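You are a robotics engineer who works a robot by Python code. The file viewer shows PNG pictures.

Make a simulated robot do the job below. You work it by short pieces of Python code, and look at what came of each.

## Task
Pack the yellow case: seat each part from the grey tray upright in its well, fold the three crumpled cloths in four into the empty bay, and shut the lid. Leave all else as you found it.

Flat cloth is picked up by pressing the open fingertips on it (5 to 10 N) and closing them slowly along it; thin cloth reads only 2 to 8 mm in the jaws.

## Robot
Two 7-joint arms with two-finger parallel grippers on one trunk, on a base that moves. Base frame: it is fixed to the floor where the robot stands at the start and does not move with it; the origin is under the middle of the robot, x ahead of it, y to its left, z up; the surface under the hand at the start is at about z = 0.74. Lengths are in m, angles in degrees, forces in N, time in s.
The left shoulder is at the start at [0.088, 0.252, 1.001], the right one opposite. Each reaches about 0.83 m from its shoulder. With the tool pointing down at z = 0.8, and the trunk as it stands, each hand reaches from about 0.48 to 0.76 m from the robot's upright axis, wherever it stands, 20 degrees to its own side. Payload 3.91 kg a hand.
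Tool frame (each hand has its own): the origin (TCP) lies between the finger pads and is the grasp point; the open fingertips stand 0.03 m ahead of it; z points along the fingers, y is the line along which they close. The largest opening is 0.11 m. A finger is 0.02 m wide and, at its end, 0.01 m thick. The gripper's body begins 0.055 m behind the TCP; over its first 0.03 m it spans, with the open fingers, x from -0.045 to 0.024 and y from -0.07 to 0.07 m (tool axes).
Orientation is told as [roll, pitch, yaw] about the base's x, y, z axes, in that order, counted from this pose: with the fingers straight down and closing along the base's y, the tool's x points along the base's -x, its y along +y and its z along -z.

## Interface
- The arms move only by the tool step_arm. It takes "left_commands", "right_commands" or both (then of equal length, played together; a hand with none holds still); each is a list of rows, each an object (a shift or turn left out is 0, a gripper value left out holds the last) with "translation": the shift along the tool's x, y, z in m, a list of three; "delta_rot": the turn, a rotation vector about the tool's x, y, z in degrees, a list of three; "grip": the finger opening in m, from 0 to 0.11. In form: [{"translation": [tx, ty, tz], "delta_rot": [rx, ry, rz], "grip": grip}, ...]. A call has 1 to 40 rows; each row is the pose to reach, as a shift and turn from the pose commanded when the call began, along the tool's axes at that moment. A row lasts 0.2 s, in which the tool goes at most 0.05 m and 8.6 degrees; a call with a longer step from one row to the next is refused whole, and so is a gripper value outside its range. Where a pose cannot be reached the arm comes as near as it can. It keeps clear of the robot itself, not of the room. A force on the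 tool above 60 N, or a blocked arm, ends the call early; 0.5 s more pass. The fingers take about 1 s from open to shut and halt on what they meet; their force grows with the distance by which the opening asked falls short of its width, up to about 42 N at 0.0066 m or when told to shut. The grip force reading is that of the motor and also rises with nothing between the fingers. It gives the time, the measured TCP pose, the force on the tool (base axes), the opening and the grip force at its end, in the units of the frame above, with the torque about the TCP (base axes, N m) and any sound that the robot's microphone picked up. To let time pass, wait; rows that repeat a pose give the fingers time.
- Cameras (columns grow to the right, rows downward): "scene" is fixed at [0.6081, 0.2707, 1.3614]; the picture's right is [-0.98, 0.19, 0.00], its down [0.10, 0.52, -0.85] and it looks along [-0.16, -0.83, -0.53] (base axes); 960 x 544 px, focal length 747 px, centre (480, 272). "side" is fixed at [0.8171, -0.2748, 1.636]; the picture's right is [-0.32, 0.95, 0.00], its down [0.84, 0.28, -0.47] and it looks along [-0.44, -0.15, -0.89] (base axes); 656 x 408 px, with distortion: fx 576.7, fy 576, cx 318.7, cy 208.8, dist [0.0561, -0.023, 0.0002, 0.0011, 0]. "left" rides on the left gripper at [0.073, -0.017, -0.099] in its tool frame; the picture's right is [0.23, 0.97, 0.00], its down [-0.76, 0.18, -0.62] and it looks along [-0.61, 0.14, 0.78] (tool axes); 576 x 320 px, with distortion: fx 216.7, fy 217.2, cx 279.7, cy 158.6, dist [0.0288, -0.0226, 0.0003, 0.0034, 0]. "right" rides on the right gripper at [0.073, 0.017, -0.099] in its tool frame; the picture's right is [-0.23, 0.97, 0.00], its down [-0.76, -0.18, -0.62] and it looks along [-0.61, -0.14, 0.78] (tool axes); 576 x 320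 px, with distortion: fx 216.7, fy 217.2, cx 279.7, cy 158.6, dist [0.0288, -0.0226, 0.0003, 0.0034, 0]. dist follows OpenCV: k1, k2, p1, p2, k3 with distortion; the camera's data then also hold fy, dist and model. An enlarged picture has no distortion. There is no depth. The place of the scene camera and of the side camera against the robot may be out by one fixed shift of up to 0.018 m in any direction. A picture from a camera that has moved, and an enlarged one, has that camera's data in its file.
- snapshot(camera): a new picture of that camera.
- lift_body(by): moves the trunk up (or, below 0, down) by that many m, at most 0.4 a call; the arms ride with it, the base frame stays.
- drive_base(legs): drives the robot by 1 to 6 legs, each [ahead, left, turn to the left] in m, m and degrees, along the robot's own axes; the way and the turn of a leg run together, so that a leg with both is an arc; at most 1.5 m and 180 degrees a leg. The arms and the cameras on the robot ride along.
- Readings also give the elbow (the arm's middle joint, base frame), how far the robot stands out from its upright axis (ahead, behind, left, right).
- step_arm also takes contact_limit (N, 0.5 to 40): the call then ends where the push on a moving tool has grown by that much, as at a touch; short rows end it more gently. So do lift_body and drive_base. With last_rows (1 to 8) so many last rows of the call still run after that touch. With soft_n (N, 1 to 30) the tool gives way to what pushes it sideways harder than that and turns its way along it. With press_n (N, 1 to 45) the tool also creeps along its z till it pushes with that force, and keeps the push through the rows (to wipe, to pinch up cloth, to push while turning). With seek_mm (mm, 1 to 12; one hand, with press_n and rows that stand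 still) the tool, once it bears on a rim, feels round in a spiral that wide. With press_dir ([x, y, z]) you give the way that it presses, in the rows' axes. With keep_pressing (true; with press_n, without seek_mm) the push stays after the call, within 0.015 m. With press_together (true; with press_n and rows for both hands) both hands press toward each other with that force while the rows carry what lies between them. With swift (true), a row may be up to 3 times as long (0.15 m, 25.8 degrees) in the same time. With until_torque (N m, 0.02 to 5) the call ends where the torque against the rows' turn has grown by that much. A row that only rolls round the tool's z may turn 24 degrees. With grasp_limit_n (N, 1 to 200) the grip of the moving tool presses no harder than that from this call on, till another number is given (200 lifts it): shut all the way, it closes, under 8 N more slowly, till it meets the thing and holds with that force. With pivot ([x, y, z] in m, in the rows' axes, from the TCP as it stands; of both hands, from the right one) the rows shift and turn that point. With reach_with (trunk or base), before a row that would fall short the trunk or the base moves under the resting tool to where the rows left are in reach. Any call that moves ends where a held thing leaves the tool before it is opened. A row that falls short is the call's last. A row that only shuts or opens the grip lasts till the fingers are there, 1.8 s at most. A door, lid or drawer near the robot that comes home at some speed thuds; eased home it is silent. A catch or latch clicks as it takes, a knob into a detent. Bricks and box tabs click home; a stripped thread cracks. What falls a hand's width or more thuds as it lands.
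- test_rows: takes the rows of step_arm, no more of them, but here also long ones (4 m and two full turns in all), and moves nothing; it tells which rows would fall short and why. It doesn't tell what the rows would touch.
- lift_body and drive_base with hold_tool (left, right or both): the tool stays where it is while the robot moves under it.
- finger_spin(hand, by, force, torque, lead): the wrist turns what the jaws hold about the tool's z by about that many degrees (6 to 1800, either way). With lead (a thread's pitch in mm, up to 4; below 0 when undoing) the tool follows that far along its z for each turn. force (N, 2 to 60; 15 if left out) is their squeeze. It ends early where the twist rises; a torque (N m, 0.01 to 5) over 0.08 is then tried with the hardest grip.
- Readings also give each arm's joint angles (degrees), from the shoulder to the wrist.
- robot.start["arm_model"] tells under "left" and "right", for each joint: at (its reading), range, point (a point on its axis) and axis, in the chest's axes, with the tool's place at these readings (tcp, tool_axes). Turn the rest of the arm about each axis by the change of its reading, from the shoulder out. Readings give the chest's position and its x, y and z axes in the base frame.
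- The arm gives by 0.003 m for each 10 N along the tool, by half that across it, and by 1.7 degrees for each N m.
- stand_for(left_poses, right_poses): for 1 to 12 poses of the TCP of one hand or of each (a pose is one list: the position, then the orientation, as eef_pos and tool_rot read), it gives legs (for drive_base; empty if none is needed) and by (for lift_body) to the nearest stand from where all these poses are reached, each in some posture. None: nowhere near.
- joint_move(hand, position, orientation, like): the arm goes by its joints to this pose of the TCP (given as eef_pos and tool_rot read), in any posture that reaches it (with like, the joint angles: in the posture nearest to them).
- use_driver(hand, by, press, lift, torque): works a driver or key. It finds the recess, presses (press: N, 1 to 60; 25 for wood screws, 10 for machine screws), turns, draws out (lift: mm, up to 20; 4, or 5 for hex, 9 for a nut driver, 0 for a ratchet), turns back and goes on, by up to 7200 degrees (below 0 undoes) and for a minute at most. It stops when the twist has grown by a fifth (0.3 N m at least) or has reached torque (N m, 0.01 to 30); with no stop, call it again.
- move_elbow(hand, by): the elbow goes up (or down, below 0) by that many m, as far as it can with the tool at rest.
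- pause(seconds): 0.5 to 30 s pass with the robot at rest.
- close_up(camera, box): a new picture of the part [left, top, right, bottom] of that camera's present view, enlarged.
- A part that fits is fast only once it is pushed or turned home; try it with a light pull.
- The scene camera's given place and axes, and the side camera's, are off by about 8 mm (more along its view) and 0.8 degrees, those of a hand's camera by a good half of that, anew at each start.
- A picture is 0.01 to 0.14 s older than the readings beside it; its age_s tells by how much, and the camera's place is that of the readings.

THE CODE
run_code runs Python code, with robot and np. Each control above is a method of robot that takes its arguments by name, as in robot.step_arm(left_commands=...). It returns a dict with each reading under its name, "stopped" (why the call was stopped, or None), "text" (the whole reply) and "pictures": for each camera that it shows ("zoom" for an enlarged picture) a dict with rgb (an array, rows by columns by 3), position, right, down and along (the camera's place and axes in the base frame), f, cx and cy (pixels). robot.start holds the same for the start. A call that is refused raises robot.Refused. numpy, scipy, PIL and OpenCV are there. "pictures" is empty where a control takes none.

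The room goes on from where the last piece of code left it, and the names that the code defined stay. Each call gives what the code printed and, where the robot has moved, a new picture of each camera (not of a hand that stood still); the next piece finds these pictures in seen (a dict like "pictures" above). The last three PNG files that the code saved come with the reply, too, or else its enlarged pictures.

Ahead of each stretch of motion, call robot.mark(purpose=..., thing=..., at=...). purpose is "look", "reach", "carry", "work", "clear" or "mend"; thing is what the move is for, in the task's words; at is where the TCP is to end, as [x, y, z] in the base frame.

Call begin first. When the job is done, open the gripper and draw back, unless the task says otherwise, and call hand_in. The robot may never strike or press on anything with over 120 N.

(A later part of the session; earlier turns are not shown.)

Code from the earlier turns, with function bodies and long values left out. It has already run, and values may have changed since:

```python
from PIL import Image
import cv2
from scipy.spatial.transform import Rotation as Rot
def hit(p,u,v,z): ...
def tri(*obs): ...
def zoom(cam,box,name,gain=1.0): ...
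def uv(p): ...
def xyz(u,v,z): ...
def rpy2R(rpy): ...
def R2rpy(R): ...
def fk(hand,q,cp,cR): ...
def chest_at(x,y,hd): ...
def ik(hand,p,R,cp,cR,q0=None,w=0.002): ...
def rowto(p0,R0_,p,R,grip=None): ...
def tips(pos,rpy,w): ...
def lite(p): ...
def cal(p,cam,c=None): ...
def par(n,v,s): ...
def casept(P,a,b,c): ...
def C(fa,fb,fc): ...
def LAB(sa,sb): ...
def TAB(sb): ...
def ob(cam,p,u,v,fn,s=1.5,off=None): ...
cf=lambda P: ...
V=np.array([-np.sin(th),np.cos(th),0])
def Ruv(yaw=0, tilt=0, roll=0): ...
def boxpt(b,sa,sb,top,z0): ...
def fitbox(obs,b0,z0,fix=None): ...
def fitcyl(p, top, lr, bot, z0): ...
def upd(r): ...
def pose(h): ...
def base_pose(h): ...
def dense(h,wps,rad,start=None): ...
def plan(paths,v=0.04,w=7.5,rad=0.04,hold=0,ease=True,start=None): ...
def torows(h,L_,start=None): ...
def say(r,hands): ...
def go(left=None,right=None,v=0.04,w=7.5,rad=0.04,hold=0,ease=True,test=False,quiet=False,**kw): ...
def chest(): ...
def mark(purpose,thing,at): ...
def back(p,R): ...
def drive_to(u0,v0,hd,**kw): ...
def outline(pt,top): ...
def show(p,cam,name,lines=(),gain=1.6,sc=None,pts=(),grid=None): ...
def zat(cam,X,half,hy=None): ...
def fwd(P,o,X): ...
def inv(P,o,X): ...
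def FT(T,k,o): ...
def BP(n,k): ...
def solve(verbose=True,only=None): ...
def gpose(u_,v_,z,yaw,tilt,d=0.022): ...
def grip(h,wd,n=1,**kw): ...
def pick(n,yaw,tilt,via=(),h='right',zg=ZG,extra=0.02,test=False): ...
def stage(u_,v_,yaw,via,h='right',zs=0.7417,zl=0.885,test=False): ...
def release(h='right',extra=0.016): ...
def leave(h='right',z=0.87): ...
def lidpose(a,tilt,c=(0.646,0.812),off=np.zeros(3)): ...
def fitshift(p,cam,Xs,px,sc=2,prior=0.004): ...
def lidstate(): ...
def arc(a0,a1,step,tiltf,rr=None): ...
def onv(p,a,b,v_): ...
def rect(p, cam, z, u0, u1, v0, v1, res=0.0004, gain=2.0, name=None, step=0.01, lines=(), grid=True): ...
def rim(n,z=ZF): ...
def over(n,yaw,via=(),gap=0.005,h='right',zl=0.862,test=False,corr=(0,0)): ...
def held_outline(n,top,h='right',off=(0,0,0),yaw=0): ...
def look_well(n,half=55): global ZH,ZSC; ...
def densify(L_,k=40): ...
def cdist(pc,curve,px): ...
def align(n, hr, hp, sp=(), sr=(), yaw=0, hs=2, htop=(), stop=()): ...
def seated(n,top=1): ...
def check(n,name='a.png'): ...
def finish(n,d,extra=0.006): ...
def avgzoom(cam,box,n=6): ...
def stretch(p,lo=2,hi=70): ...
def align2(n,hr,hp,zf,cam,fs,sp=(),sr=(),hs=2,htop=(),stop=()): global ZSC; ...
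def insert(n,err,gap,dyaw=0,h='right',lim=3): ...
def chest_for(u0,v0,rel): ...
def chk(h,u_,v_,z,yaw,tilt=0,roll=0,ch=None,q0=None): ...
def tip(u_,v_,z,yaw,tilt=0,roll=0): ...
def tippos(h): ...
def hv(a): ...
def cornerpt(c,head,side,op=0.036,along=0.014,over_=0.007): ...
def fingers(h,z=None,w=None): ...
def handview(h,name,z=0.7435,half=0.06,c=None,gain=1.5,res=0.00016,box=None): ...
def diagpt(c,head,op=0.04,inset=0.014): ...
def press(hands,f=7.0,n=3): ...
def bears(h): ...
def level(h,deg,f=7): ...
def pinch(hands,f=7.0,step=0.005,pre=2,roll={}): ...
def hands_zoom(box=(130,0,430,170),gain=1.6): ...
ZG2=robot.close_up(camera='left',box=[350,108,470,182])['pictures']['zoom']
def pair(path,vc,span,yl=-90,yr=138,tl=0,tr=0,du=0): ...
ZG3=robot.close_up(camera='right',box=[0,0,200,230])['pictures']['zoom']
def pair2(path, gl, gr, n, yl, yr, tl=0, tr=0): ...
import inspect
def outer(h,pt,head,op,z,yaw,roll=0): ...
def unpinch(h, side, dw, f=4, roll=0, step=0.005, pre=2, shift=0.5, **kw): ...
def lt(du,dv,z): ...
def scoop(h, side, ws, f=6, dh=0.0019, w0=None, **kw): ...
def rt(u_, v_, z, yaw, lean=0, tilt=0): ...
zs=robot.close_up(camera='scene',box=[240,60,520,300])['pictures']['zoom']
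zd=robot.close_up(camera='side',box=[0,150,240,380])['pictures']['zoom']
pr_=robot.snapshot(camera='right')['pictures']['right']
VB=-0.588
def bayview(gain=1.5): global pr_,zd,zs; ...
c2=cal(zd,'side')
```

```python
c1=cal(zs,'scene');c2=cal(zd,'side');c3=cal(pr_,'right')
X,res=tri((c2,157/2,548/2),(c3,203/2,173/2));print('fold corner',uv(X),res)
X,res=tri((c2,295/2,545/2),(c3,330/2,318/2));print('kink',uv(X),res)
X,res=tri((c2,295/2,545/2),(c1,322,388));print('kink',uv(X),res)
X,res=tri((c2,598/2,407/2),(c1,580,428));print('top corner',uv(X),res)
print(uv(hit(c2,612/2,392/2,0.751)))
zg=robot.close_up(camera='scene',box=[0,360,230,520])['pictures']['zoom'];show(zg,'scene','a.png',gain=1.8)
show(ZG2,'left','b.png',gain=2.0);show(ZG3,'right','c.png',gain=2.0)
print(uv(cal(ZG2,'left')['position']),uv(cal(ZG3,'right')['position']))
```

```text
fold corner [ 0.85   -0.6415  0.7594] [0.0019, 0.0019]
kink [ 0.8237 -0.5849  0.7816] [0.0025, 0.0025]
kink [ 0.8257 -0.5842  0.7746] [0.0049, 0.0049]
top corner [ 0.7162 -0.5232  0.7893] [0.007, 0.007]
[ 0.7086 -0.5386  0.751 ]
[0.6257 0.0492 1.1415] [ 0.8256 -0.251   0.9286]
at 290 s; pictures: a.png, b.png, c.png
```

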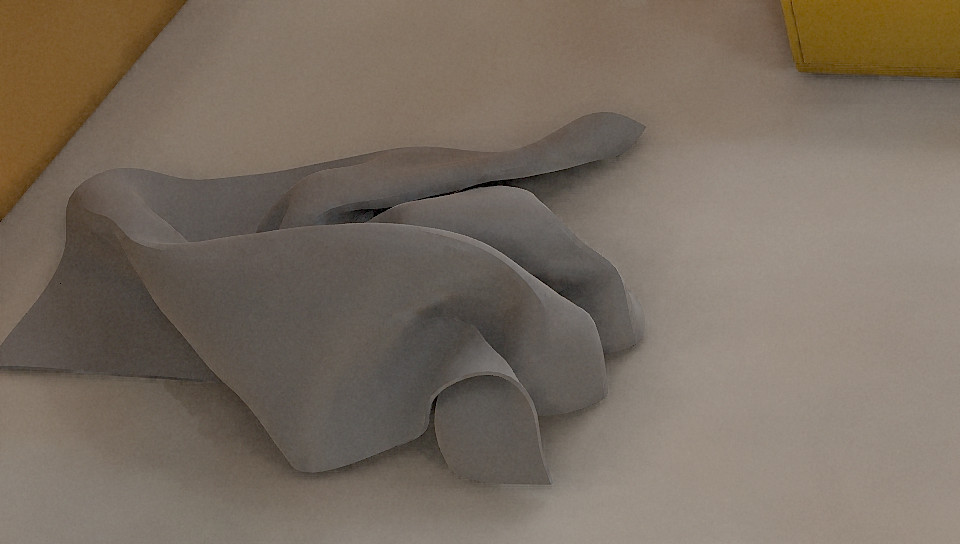

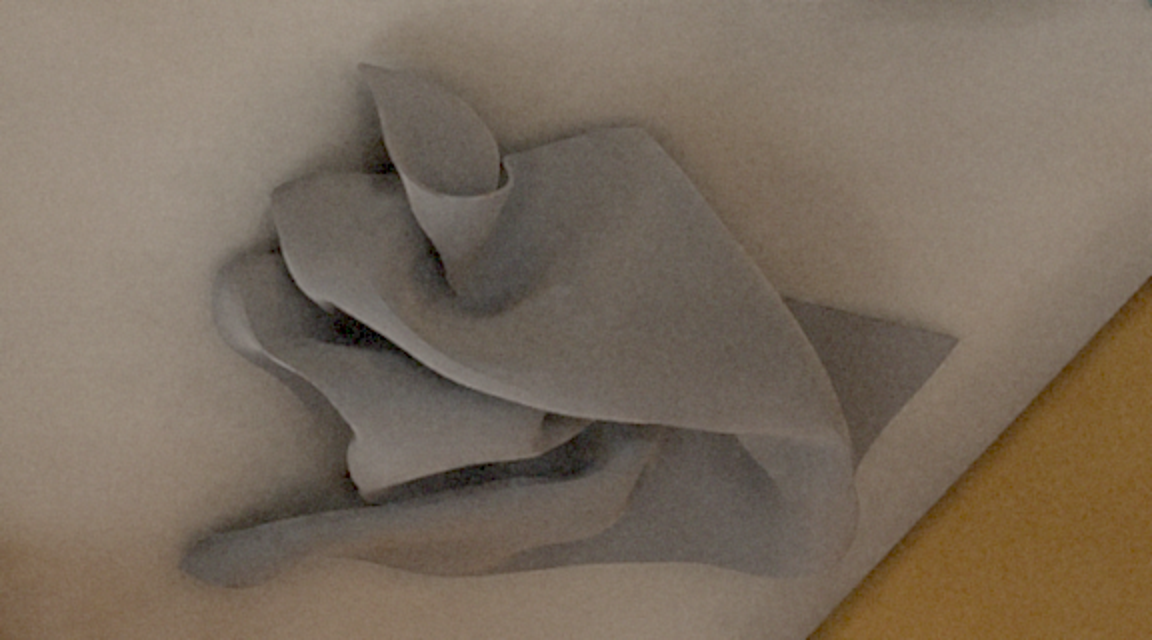

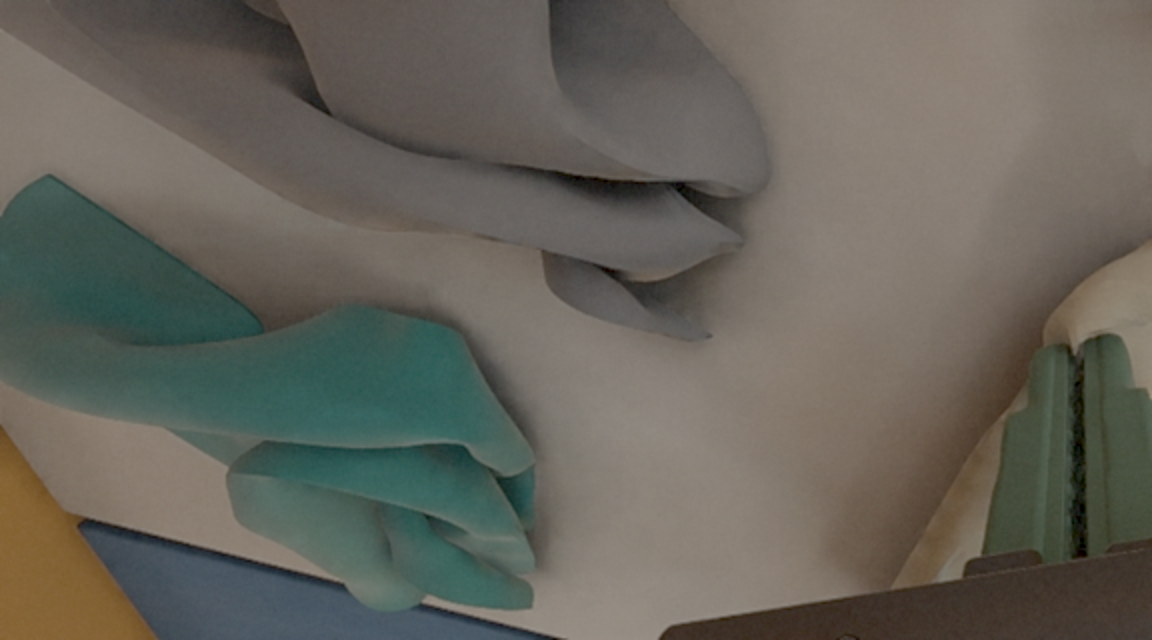

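```python
def enh(p,name,lo=1,hi=99.5,sc=1,sig=0.8):
    im=np.asarray(p['rgb']).astype(np.float32);im=cv2.GaussianBlur(im,(0,0),sig)
    g=im.mean(2);a,b=np.percentile(g,[lo,hi]);o=((im-a)/(b-a)).clip(0,1)**0.8*255
    I=Image.fromarray(o.astype(np.uint8))
    if sc!=1: I=I.resize((I.width*sc,I.height*sc),Image.BICUBIC)
    I.save(name)
z1=robot.close_up(camera='scene',box=[0,395,130,480])['pictures']['zoom'];enh(z1,'a.png')
z2=robot.close_up(camera='scene',box=[70,430,200,510])['pictures']['zoom'];enh(z2,'b.png')
z3=robot.close_up(camera='scene',box=[60,380,200,460])['pictures']['zoom'];enh(z3,'c.png')
```

```text
at 290 s; pictures: a.png, b.png, c.png
```

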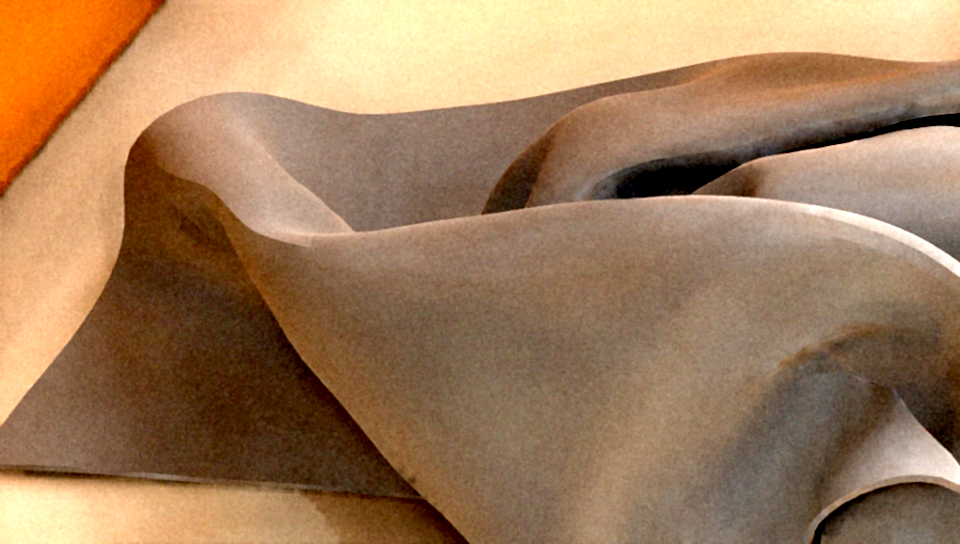

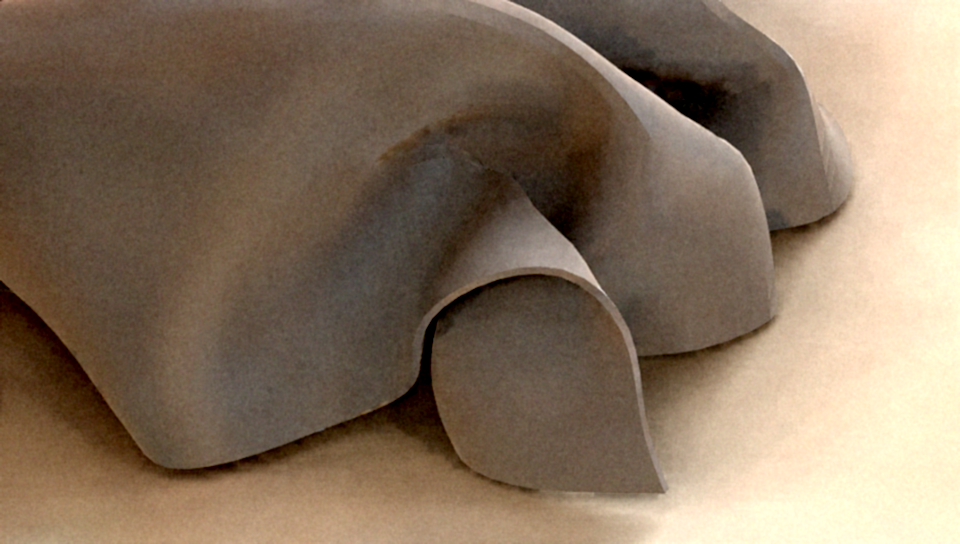

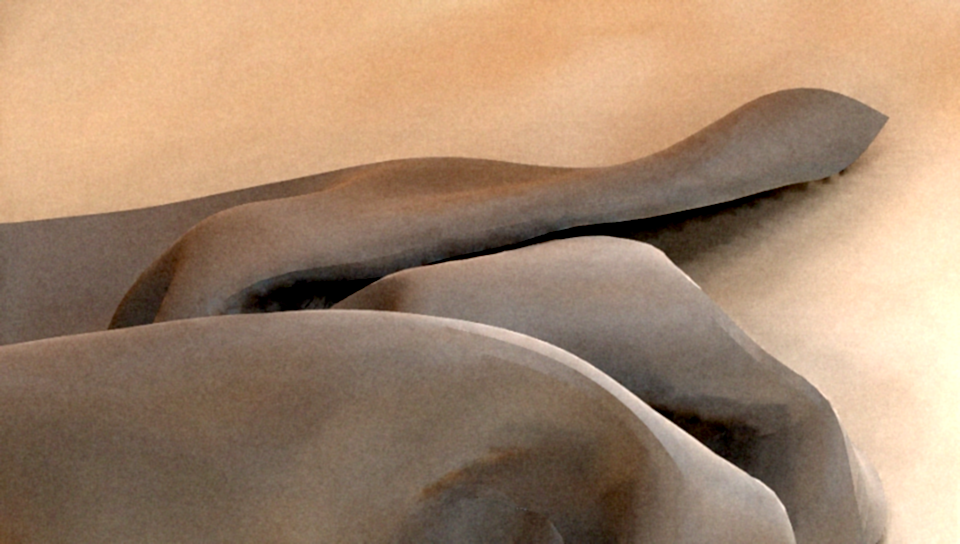

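```python
c1=cal(z2,'scene');c2=cal(ZG2,'left');c3=cal(ZG3,'right')
for nm,a,b,c in[('tip',(667,490),(360,66),(710,337)),('arch top',(540,270),(455,197),None),('arch far',(420,345),(512,175),None),('lobe',(175,468),(640,130),None)]:
    obs=[(c1,*a),(c2,b[0]/2,b[1]/2)]+([(c3,c[0]/2,c[1]/2)] if c else [])
    X,res=tri(*obs);print(nm,uv(X),res)
print('tip on desk: scene',uv(hit(c1,667,490,0.743)),'left',uv(hit(c2,180,33,0.743)),'right',uv(hit(c3,355,168.5,0.743)))
def ft(u_,v_,z,yaw,lean=0,tilt=0,roll=0):
    R=Rot.from_rotvec(-np.radians(lean)*V).as_matrix()@Ruv(yaw,tilt,roll);return xyz(u_,v_,z)-0.03*R[:,2],R
for ln in(10,20,25):
    go(left=[ft(0.78,-0.03,0.83,-100,ln),ft(0.89,-0.095,0.79,-90,ln),ft(0.89,-0.10,0.745,-90,ln)],test=True)
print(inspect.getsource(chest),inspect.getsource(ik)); print(uv(chest()[0]))
```

```text
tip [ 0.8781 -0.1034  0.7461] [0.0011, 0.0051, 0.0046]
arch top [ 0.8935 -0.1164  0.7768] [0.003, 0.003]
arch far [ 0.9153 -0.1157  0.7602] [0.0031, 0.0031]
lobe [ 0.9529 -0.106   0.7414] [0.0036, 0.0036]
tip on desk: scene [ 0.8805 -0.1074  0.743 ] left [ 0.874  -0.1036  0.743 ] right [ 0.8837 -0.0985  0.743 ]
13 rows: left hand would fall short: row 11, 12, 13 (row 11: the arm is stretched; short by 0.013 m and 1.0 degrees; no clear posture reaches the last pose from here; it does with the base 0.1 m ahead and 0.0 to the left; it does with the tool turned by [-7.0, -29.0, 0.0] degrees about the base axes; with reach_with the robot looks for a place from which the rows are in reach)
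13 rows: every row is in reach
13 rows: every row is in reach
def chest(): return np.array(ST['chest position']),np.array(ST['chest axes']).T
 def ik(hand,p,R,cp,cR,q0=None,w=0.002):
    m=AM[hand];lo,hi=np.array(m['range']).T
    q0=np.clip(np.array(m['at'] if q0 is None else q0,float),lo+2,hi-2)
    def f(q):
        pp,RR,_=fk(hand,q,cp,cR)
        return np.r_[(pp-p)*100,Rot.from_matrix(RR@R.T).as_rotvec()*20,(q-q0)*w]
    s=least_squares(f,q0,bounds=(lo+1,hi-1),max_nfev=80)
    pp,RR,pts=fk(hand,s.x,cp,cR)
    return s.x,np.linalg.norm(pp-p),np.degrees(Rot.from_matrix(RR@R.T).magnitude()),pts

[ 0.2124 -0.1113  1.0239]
at 290 s; pictures: scene, side
```

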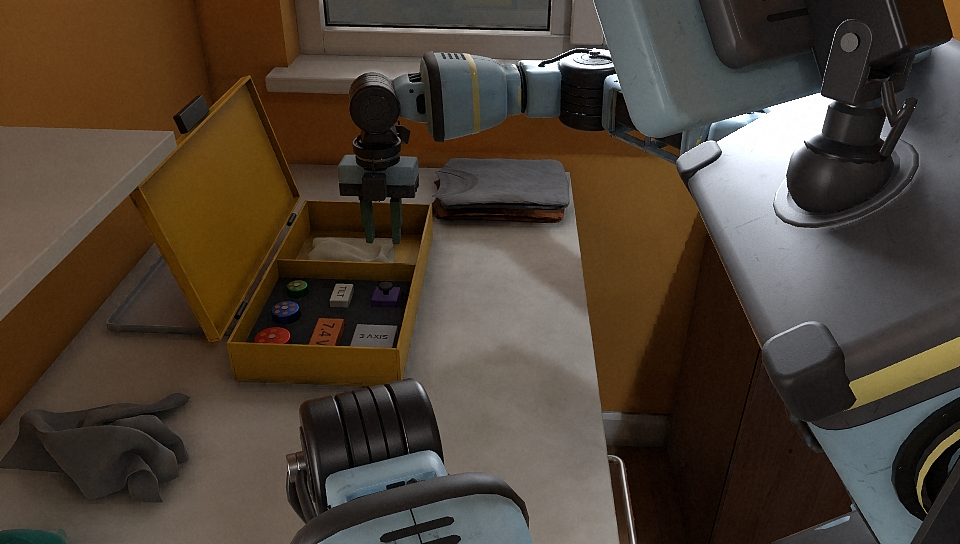

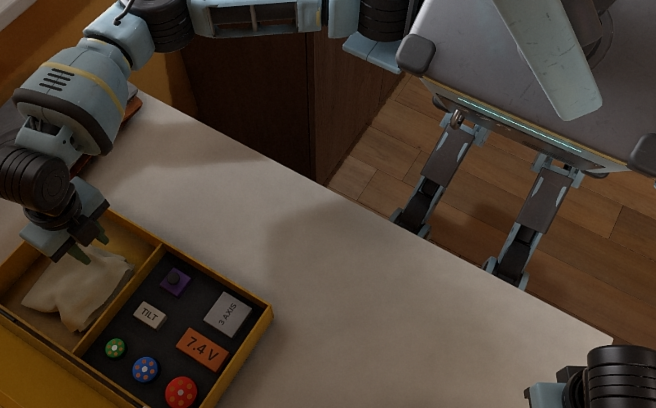

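```python
mark('work','beige cloth',rt(0.795,-0.587,0.76,90,0)[0])
r=go(right=[rt(0.745,-0.59,0.800,90,0)+(0.06,),rt(0.787,-0.587,0.798,90,0),rt(0.789,-0.587,0.780,90,0),rt(0.796,-0.587,0.760,90,0)],v=[0.025,0.025,0.015,0.01],rad=0.01)
mark('reach','grey cloth',ft(0.86,-0.05,0.80,-90,20)[0])
r=go(right=[rt(0.785,-0.587,0.83,90,0),rt(0.70,-0.45,0.87,95,0),rt(0.62,-0.33,0.87,100,0)+(0.038,)],
     left=[ft(0.64,0.085,0.825,-140,3),ft(0.76,0.02,0.83,-110,14),ft(0.86,-0.05,0.80,-90,20)+(0.03,)],v=0.04)
zd=robot.close_up(camera='side',box=[0,170,200,370])['pictures']['zoom'];show(zd,'side','a.png',gain=1.5)
ZB=robot.close_up(camera='left',box=[190,30,480,200])['pictures']['zoom'];show(ZB,'left','b.png',gain=2.0)
```

```text
t=291.5 right uvz=[ 0.7964 -0.5871  0.7897] rpy=[-0.2  0.1 90.2] F=[-0.2  0.2 -0.2] w=0.0600 gf=0.2 el=[ 0.49 -0.57  1.  ] | 
   > right joints allow a turn about the tool's z of: [260.0, -80.0]
t=294.1 left uvz=[ 0.8492 -0.051   0.8284] rpy=[ 19.8   0.  -89.8] F=[-0.   0.1  0.4] w=0.0304 gf=0.0 el=[0.56 0.16 1.01] | right uvz=[ 0.6201 -0.3292  0.9007] rpy=[  0.    0.  100.1] F=[ 0.2  0.2 -0.6] w=0.0380 gf=0.2 el=[ 0.46 -0.59  1.07] | 
   > left joints allow a turn about the tool's z of: [130.0, -240.0] / right joints allow a turn about the tool's z of: [210.0, -130.0]
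at 294 s; pictures: scene, right, left, side, a.png, b.png
```

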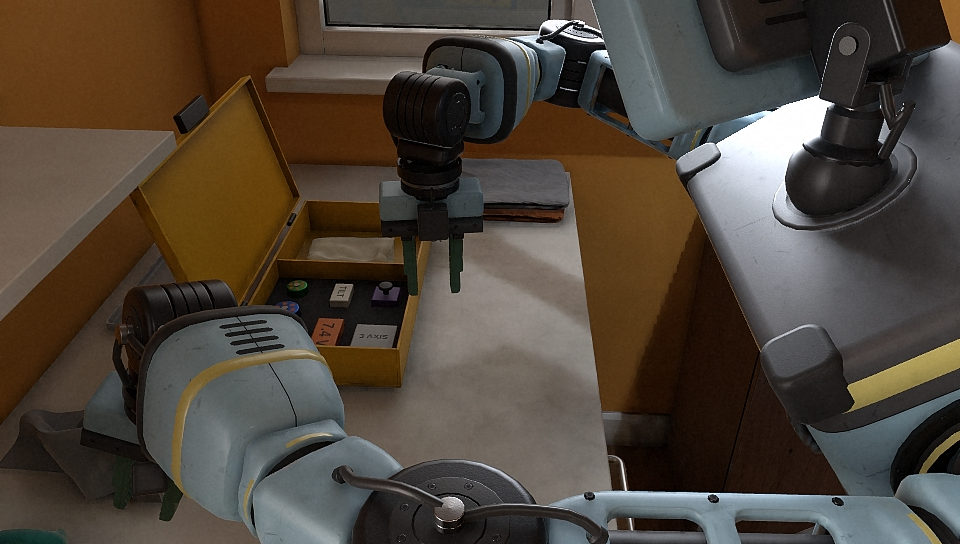

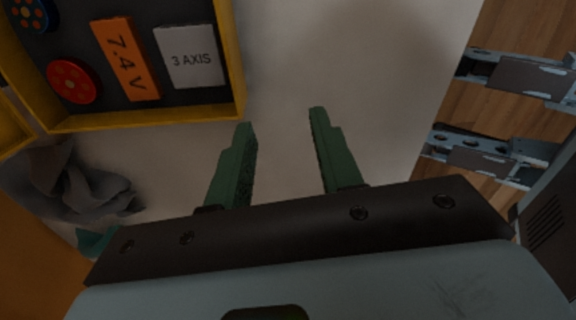

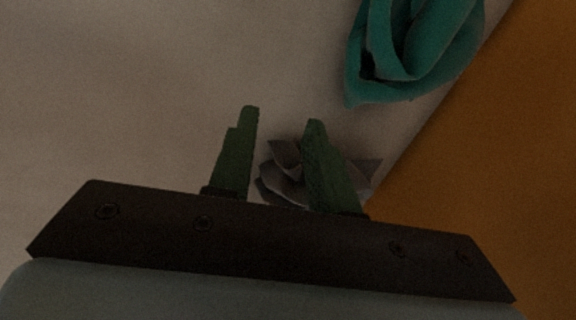

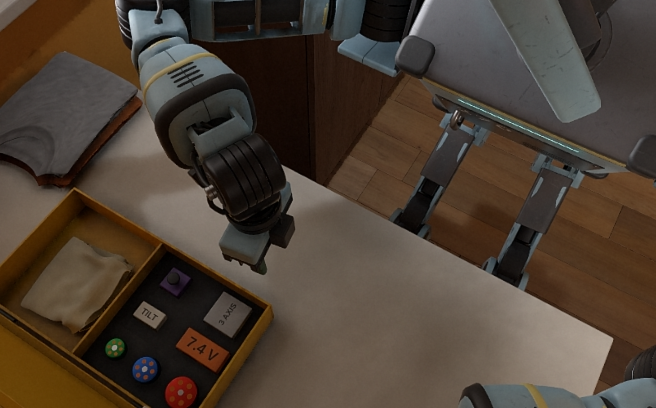

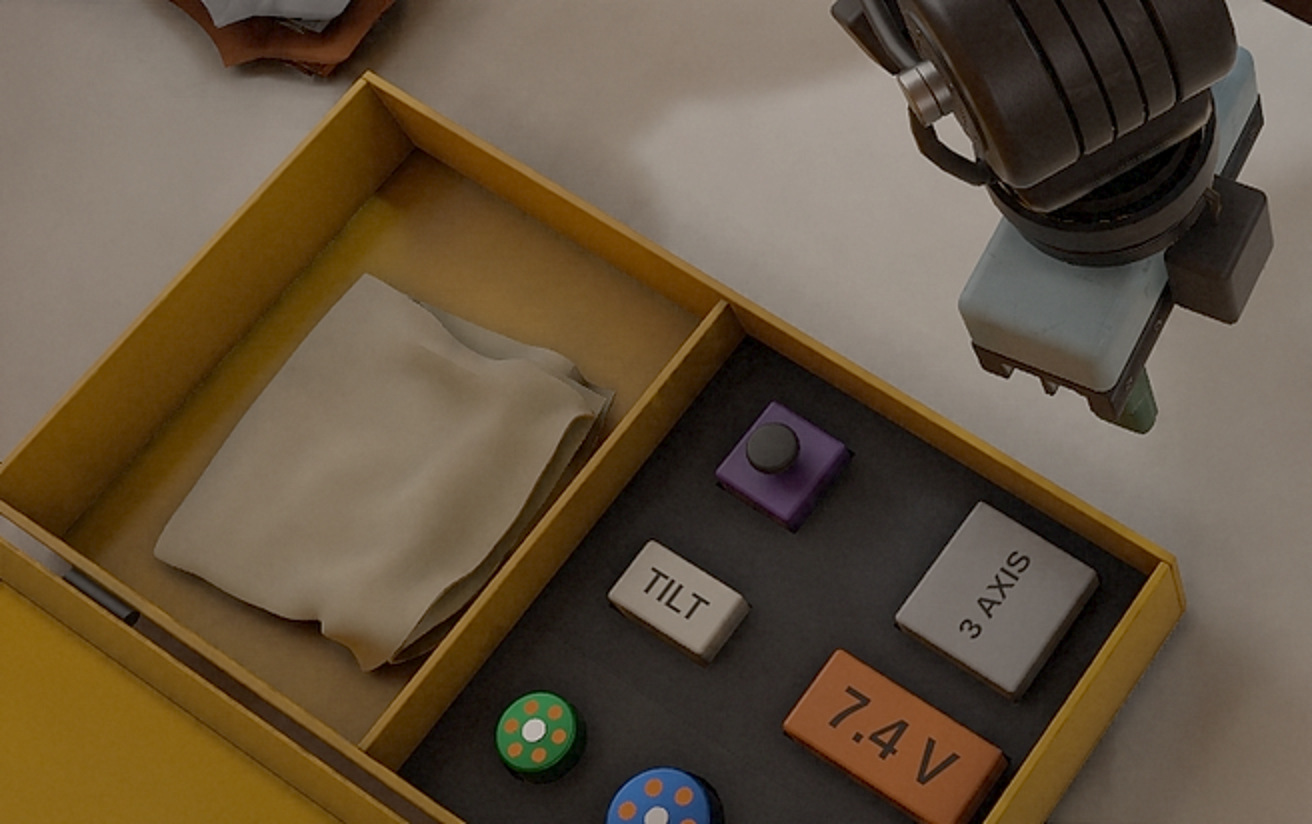

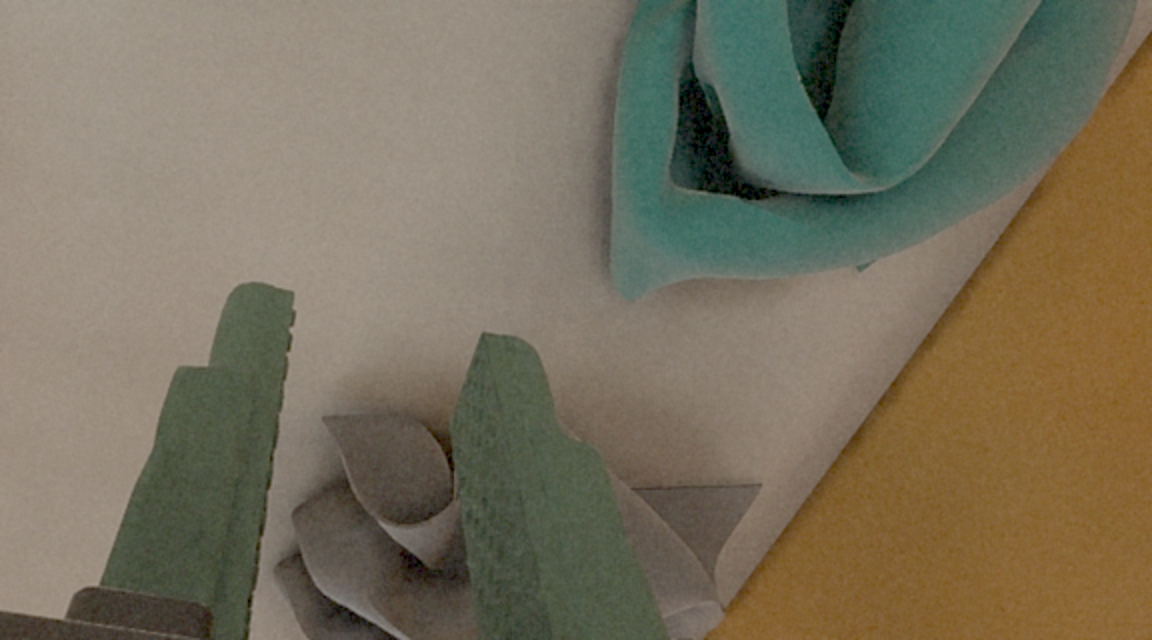

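```python
ZB2=robot.close_up(camera='left',box=[245,120,335,190])['pictures']['zoom'];show(ZB2,'left','a.png',gain=2.0)
ZB3=robot.close_up(camera='right',box=[0,130,170,260])['pictures']['zoom'];show(ZB3,'right','b.png',gain=2.0)
ZT4=robot.close_up(camera='left',box=[320,0,520,120])['pictures']['zoom'];show(ZT4,'left','c.png',gain=2.0)
print(uv(cal(ZB2,'left')['position']),uv(cal(ZB3,'right')['position']))
```

```text
[0.8015 0.0184 0.9098] [ 0.6189 -0.4052  0.9995]
at 294 s; pictures: a.png, b.png, c.png
```

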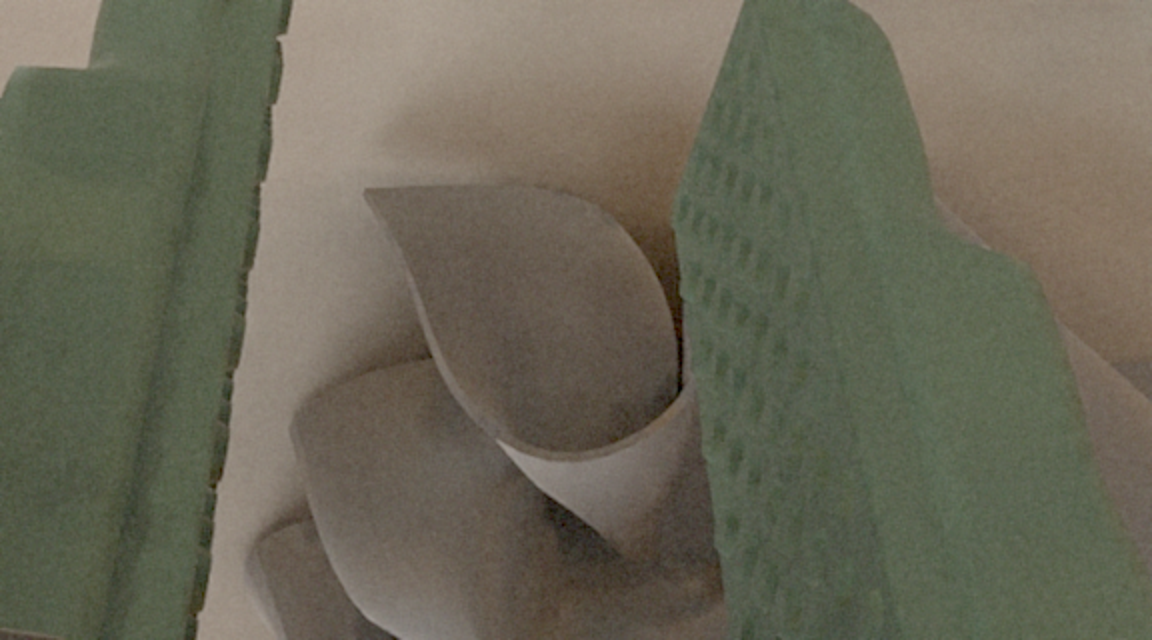

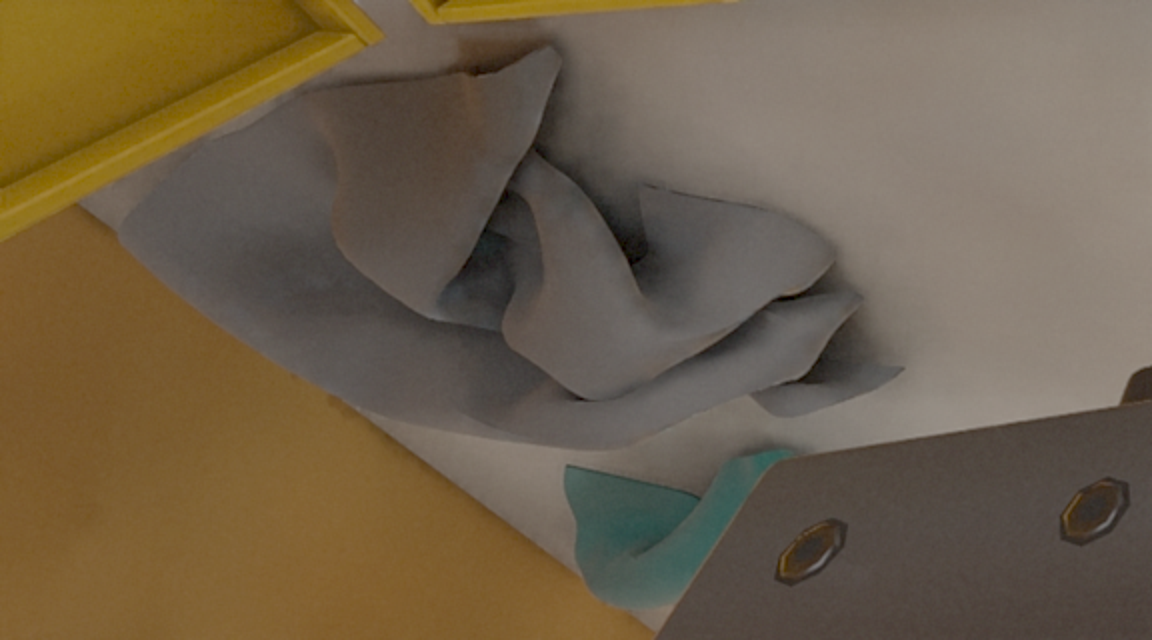

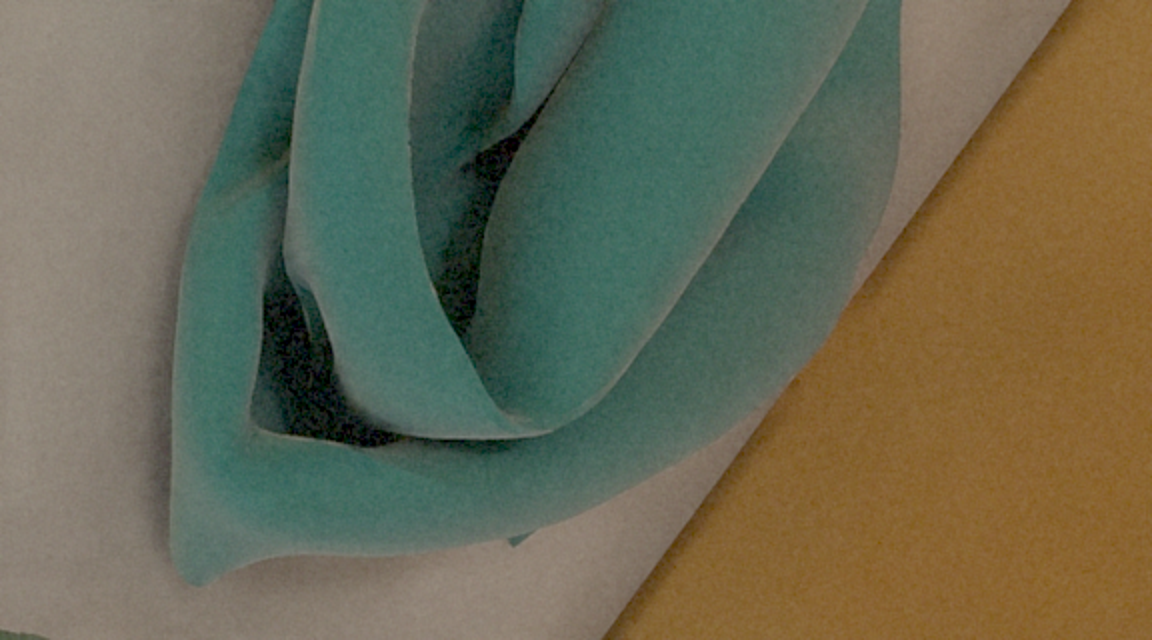

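```python
def densec(P,n=200):
    P=np.array(P,float);s=np.r_[0,np.cumsum(np.linalg.norm(np.diff(P,axis=0),axis=1))];t=np.linspace(0,s[-1],n)
    return np.c_[np.interp(t,s,P[:,0]),np.interp(t,s,P[:,1])]
def curve3(pa,A,pb,B):
    Bd=densec(B);out=[]
    for a in A:
        best=min(((tri((pa,*a),(pb,*b))) for b in Bd),key=lambda x:x[1][0]);print(a,uv(best[0]),best[1][0]);out.append(best[0])
    return out
cL=cal(ZB2,'left');cG=cal(ZG2,'left');cR_=cal(ZB3,'right')
print('tip',[uv(tri((cL,365/2,188/2),(c,*b))[0]) for c,b in((cG,(180,33)),(cR_,(903/2,368/2)))])
print('upper, with far left view');curve3(cL,np.array([(405,260),(435,350),(480,425),(560,458),(630,440)])/2,cG,np.array([(360,66),(378,105),(388,150),(408,180),(455,197),(500,192),(512,175)])/2)
print('upper, with right view');curve3(cL,np.array([(405,260),(435,350),(480,425),(560,458)])/2,cR_,np.array([(903,368),(880,388),(840,403),(800,416),(770,412),(750,397)])/2)
print('lower');curve3(cL,np.array([(450,186),(520,186),(590,203),(650,260),(678,350)])/2,cG,np.array([(360,66),(410,70),(450,88),(485,120),(498,160),(497,190)])/2)
print('D',uv(hit(cR_,643/2,185/2,0.745)),uv(hit(cR_,775/2,208/2,0.745)),uv(hit(cR_,643/2,255/2,0.745)))
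```

```text
tip [array([ 0.8789, -0.1065,  0.7373]), array([ 0.8792, -0.1045,  0.7426])]
upper, with far left view
[202.5 130. ] [ 0.8842 -0.1131  0.7435] 0.0001
[217.5 175. ] [ 0.8859 -0.1185  0.7534] 0.0
[240.  212.5] [ 0.8869 -0.1187  0.7658] 0.0001
[280. 229.] [ 0.8922 -0.1156  0.7748] 0.0
[315. 220.] [ 0.8986 -0.1119  0.7767] 0.0
upper, with right view
[202.5 130. ] [ 0.8806 -0.1074  0.7508] 0.0
[217.5 175. ] [ 0.882  -0.1122  0.7606] 0.0
[240.  212.5] [ 0.8856 -0.1165  0.7681] 0.0
[280. 229.] [ 0.8936 -0.1176  0.7729] 0.0
lower
[225.  93.] [ 0.8864 -0.1013  0.7456] 0.0
[260.  93.] [ 0.8971 -0.1043  0.7417] 0.0
[295.  101.5] [ 0.9094 -0.1099  0.7377] 0.0
[325. 130.] [ 0.9198 -0.1183  0.7385] 0.0
[339. 175.] [ 0.9197 -0.1235  0.7491] 0.0009
D [ 0.9228 -0.2029  0.745 ] [ 0.8849 -0.1903  0.745 ] [ 0.942  -0.1718  0.745 ]
at 294 s; pictures: none, as the robot has not moved
```

```python
P=[ft(0.85,-0.085,0.80,-45,28),ft(0.852,-0.108,0.79,-8,35),ft(0.866,-0.112,0.772,-5,35)]
go(left=P+[ft(0.892,-0.113,0.747,-5,35)],test=True)
mark('reach','grey cloth',ft(0.892,-0.113,0.747,-5,35)[0])
r=go(left=P,v=0.02,w=8)
ZB4=robot.close_up(camera='left',box=[190,20,400,150])['pictures']['zoom']
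W=[np.array([xyz(*p) for p in[(0.90,-0.113,0.776),(0.893,-0.117,0.774),(0.886,-0.117,0.767),(0.883,-0.114,0.759),(0.879,-0.1045,0.742),(0.897,-0.104,0.742),(0.909,-0.108,0.742)]])]
show(ZB4,'left','a.png',gain=2.0,lines=W)
```

```text
14 rows: every row is in reach
t=297.1 left uvz=[ 0.8489 -0.1115  0.7968] rpy=[  3.1 -35.   -5.9] F=[0.5 0.7 0.5] w=0.0304 gf=0.0 el=[0.56 0.14 0.96] | 
   > left joints allow a turn about the tool's z of: [240.0, -150.0]
at 297 s; pictures: scene, left, side, a.png
```

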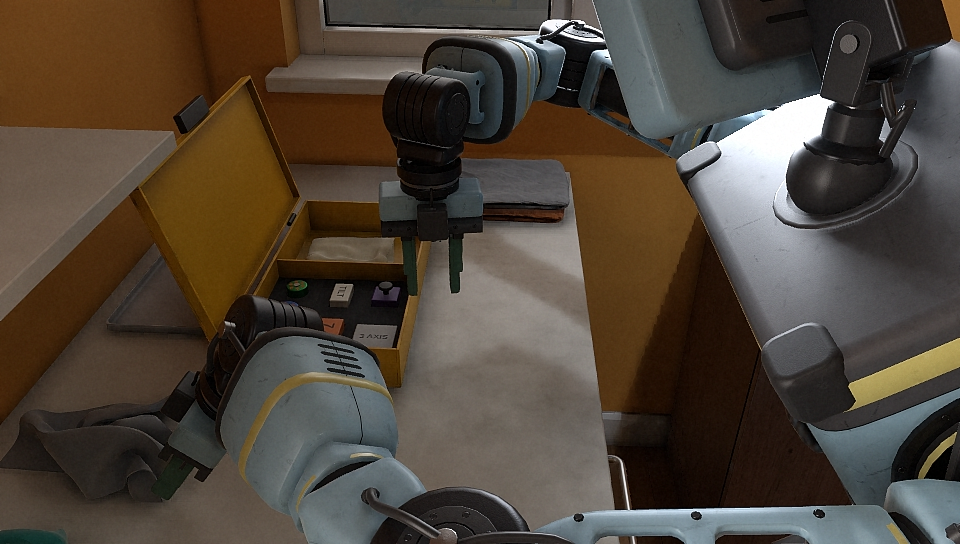

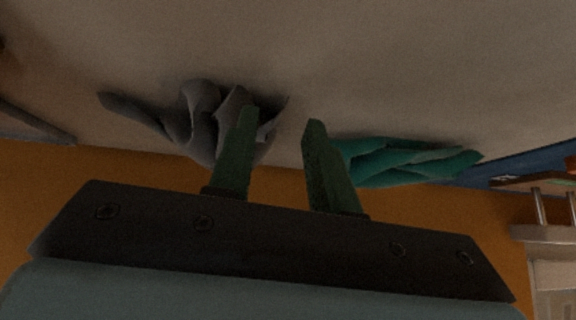

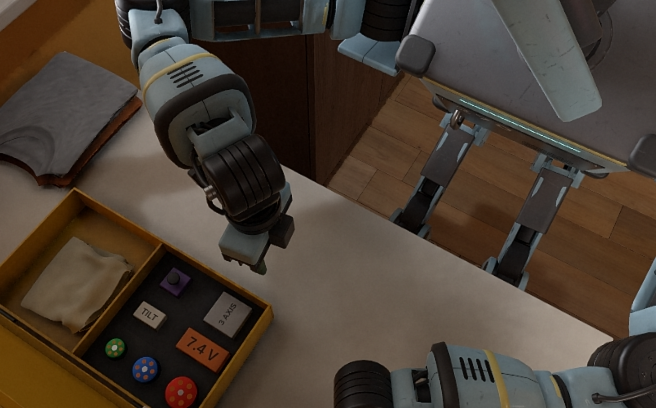

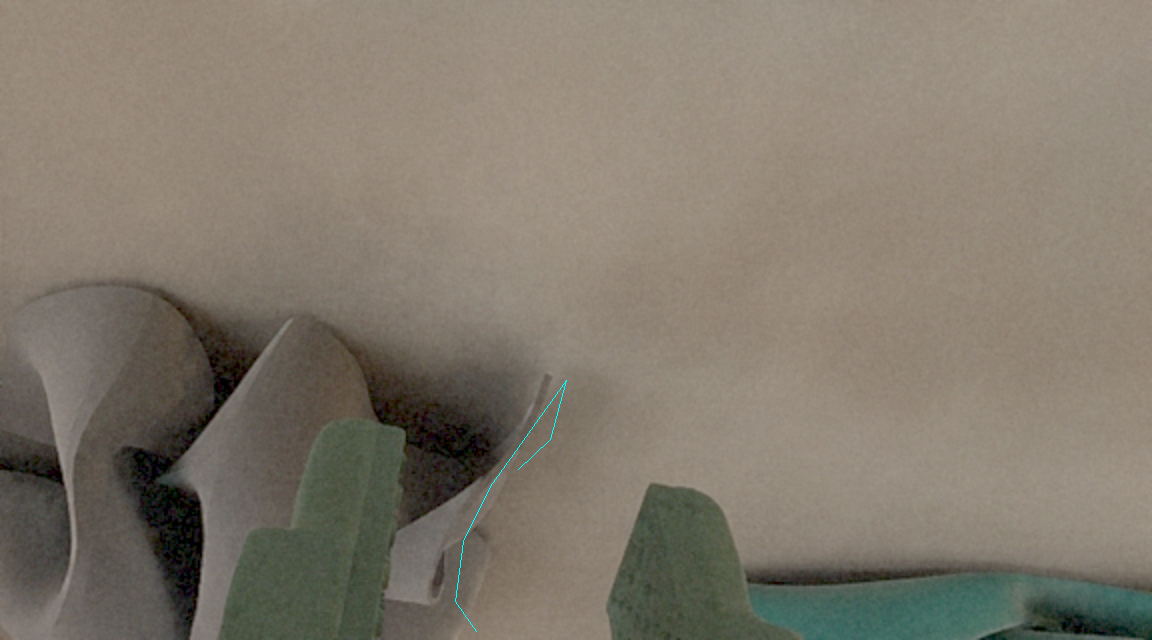

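```python
r=go(left=[ft(0.891,-0.115,0.7475,-5,35)],v=0.01,contact_limit=4)
r=grip('left',0.0);say(r,['left'])
ZB4=robot.close_up(camera='left',box=[200,50,370,170])['pictures']['zoom'];show(ZB4,'left','a.png',gain=2.0)
ZB3=robot.close_up(camera='right',box=[60,170,170,250])['pictures']['zoom'];show(ZB3,'right','b.png',gain=2.0)
```

```text
t=298.9 left uvz=[ 0.8732 -0.1149  0.7721] rpy=[  3.7 -34.9  -6.3] F=[0.6 0.5 0.7] w=0.0304 gf=0.1 el=[0.56 0.11 0.95] | 
   > left joints allow a turn about the tool's z of: [230.0, -150.0]
t=299.8 left uvz=[ 0.8733 -0.1149  0.772 ] rpy=[  3.7 -34.9  -6.3] F=[0.6 0.6 0.8] w=0.0019 gf=41.9 el=[0.56 0.11 0.95] | 
   > left joints allow a turn about the tool's z of: [230.0, -150.0]
at 300 s; pictures: scene, left, side, a.png, b.png
```

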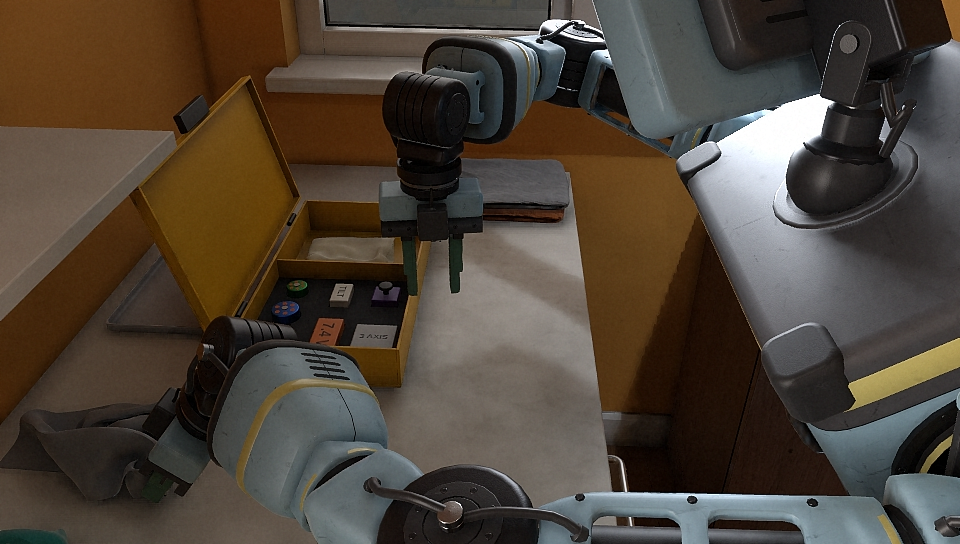

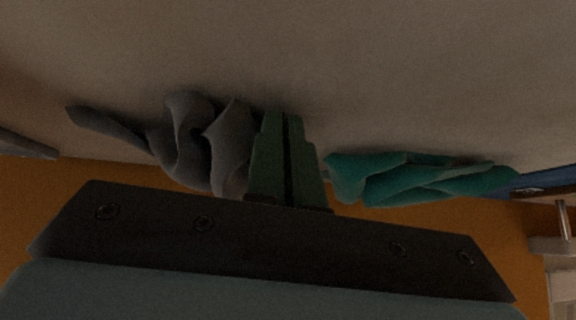

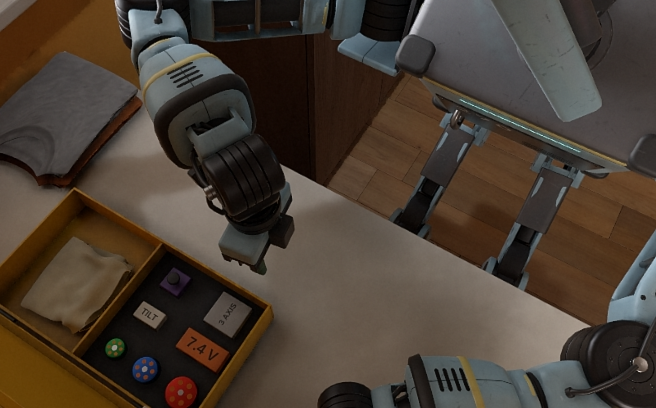

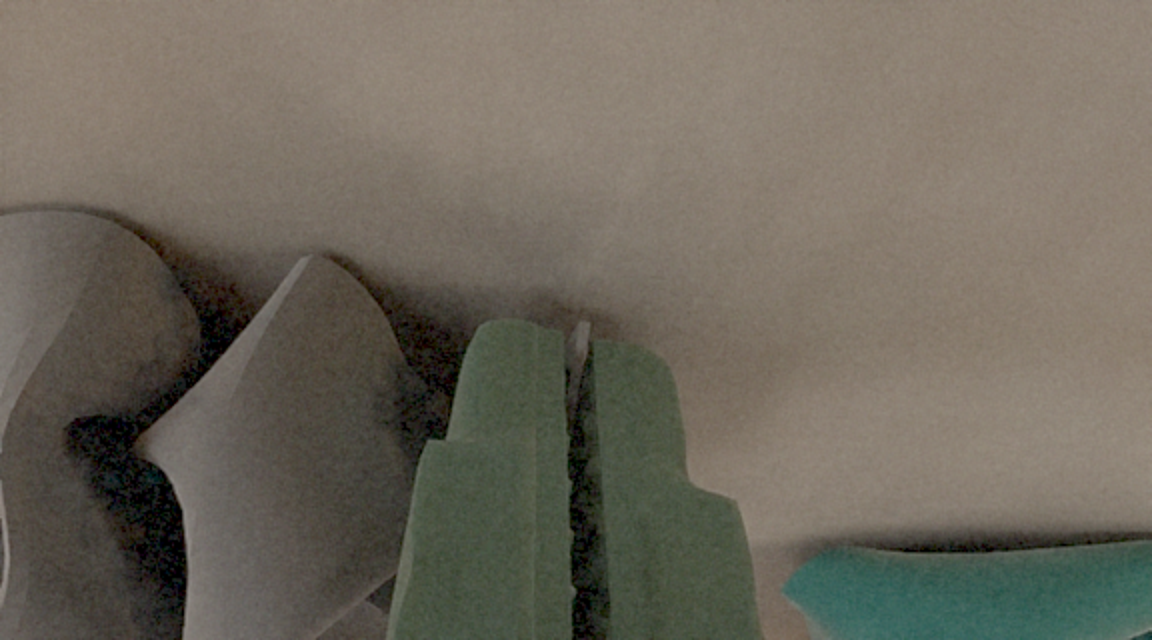

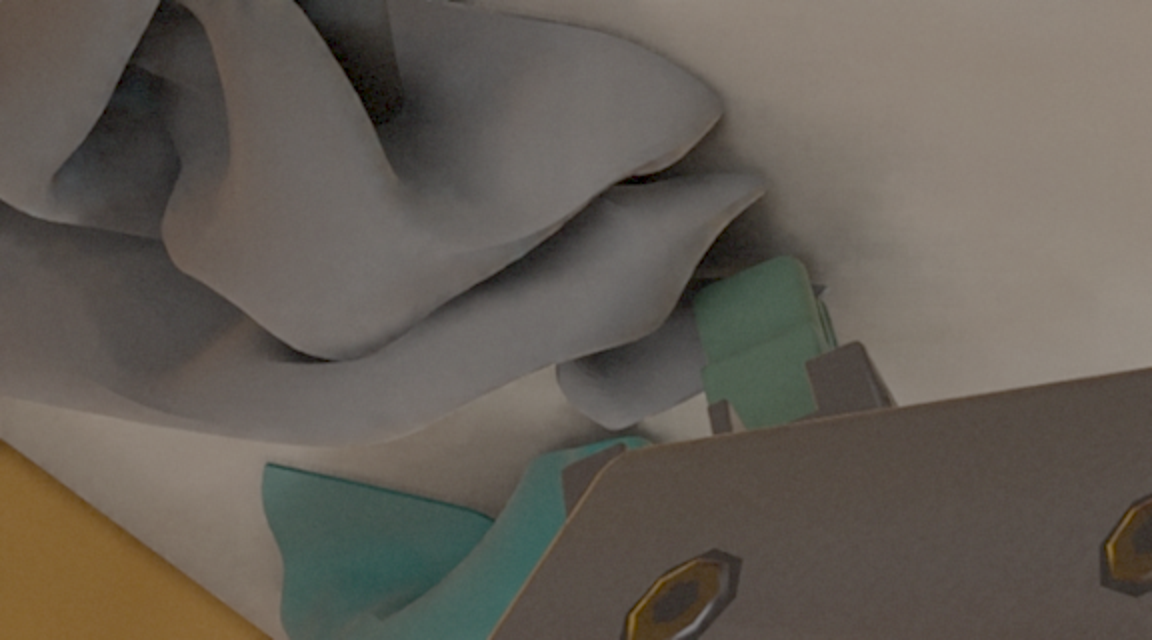

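```python
P=[ft(0.86,-0.11,0.775,-5,30),ft(0.74,-0.10,0.83,-10,10),ft(0.62,-0.075,0.85,-25,-3),ft(0.585,0.0,0.85,-45,-5)]
go(left=P,test=True)
mark('carry','grey cloth',P[-1][0])
r=go(left=P,v=0.03,w=6)
pl_=robot.snapshot(camera='left')['pictures']['left'];show(pl_,'left','a.png',gain=1.8)
ZR1=robot.close_up(camera='right',box=[0,110,260,300])['pictures']['zoom'];show(ZR1,'right','b.png',gain=2.0)
zg=robot.close_up(camera='scene',box=[100,300,480,544])['pictures']['zoom'];show(zg,'scene','c.png',gain=1.6)
```

```text
11 rows: every row is in reach
t=302.9 left uvz=[0.5886 0.0012 0.8802] rpy=[ -3.7   3.5 -45.2] F=[ 0.2 -0.4  0.3] w=0.0019 gf=41.8 el=[0.53 0.29 1.01] | 
   > left joints allow a turn about the tool's z of: [210.0, -140.0]
at 303 s; pictures: scene, left, side, a.png, b.png, c.png
```

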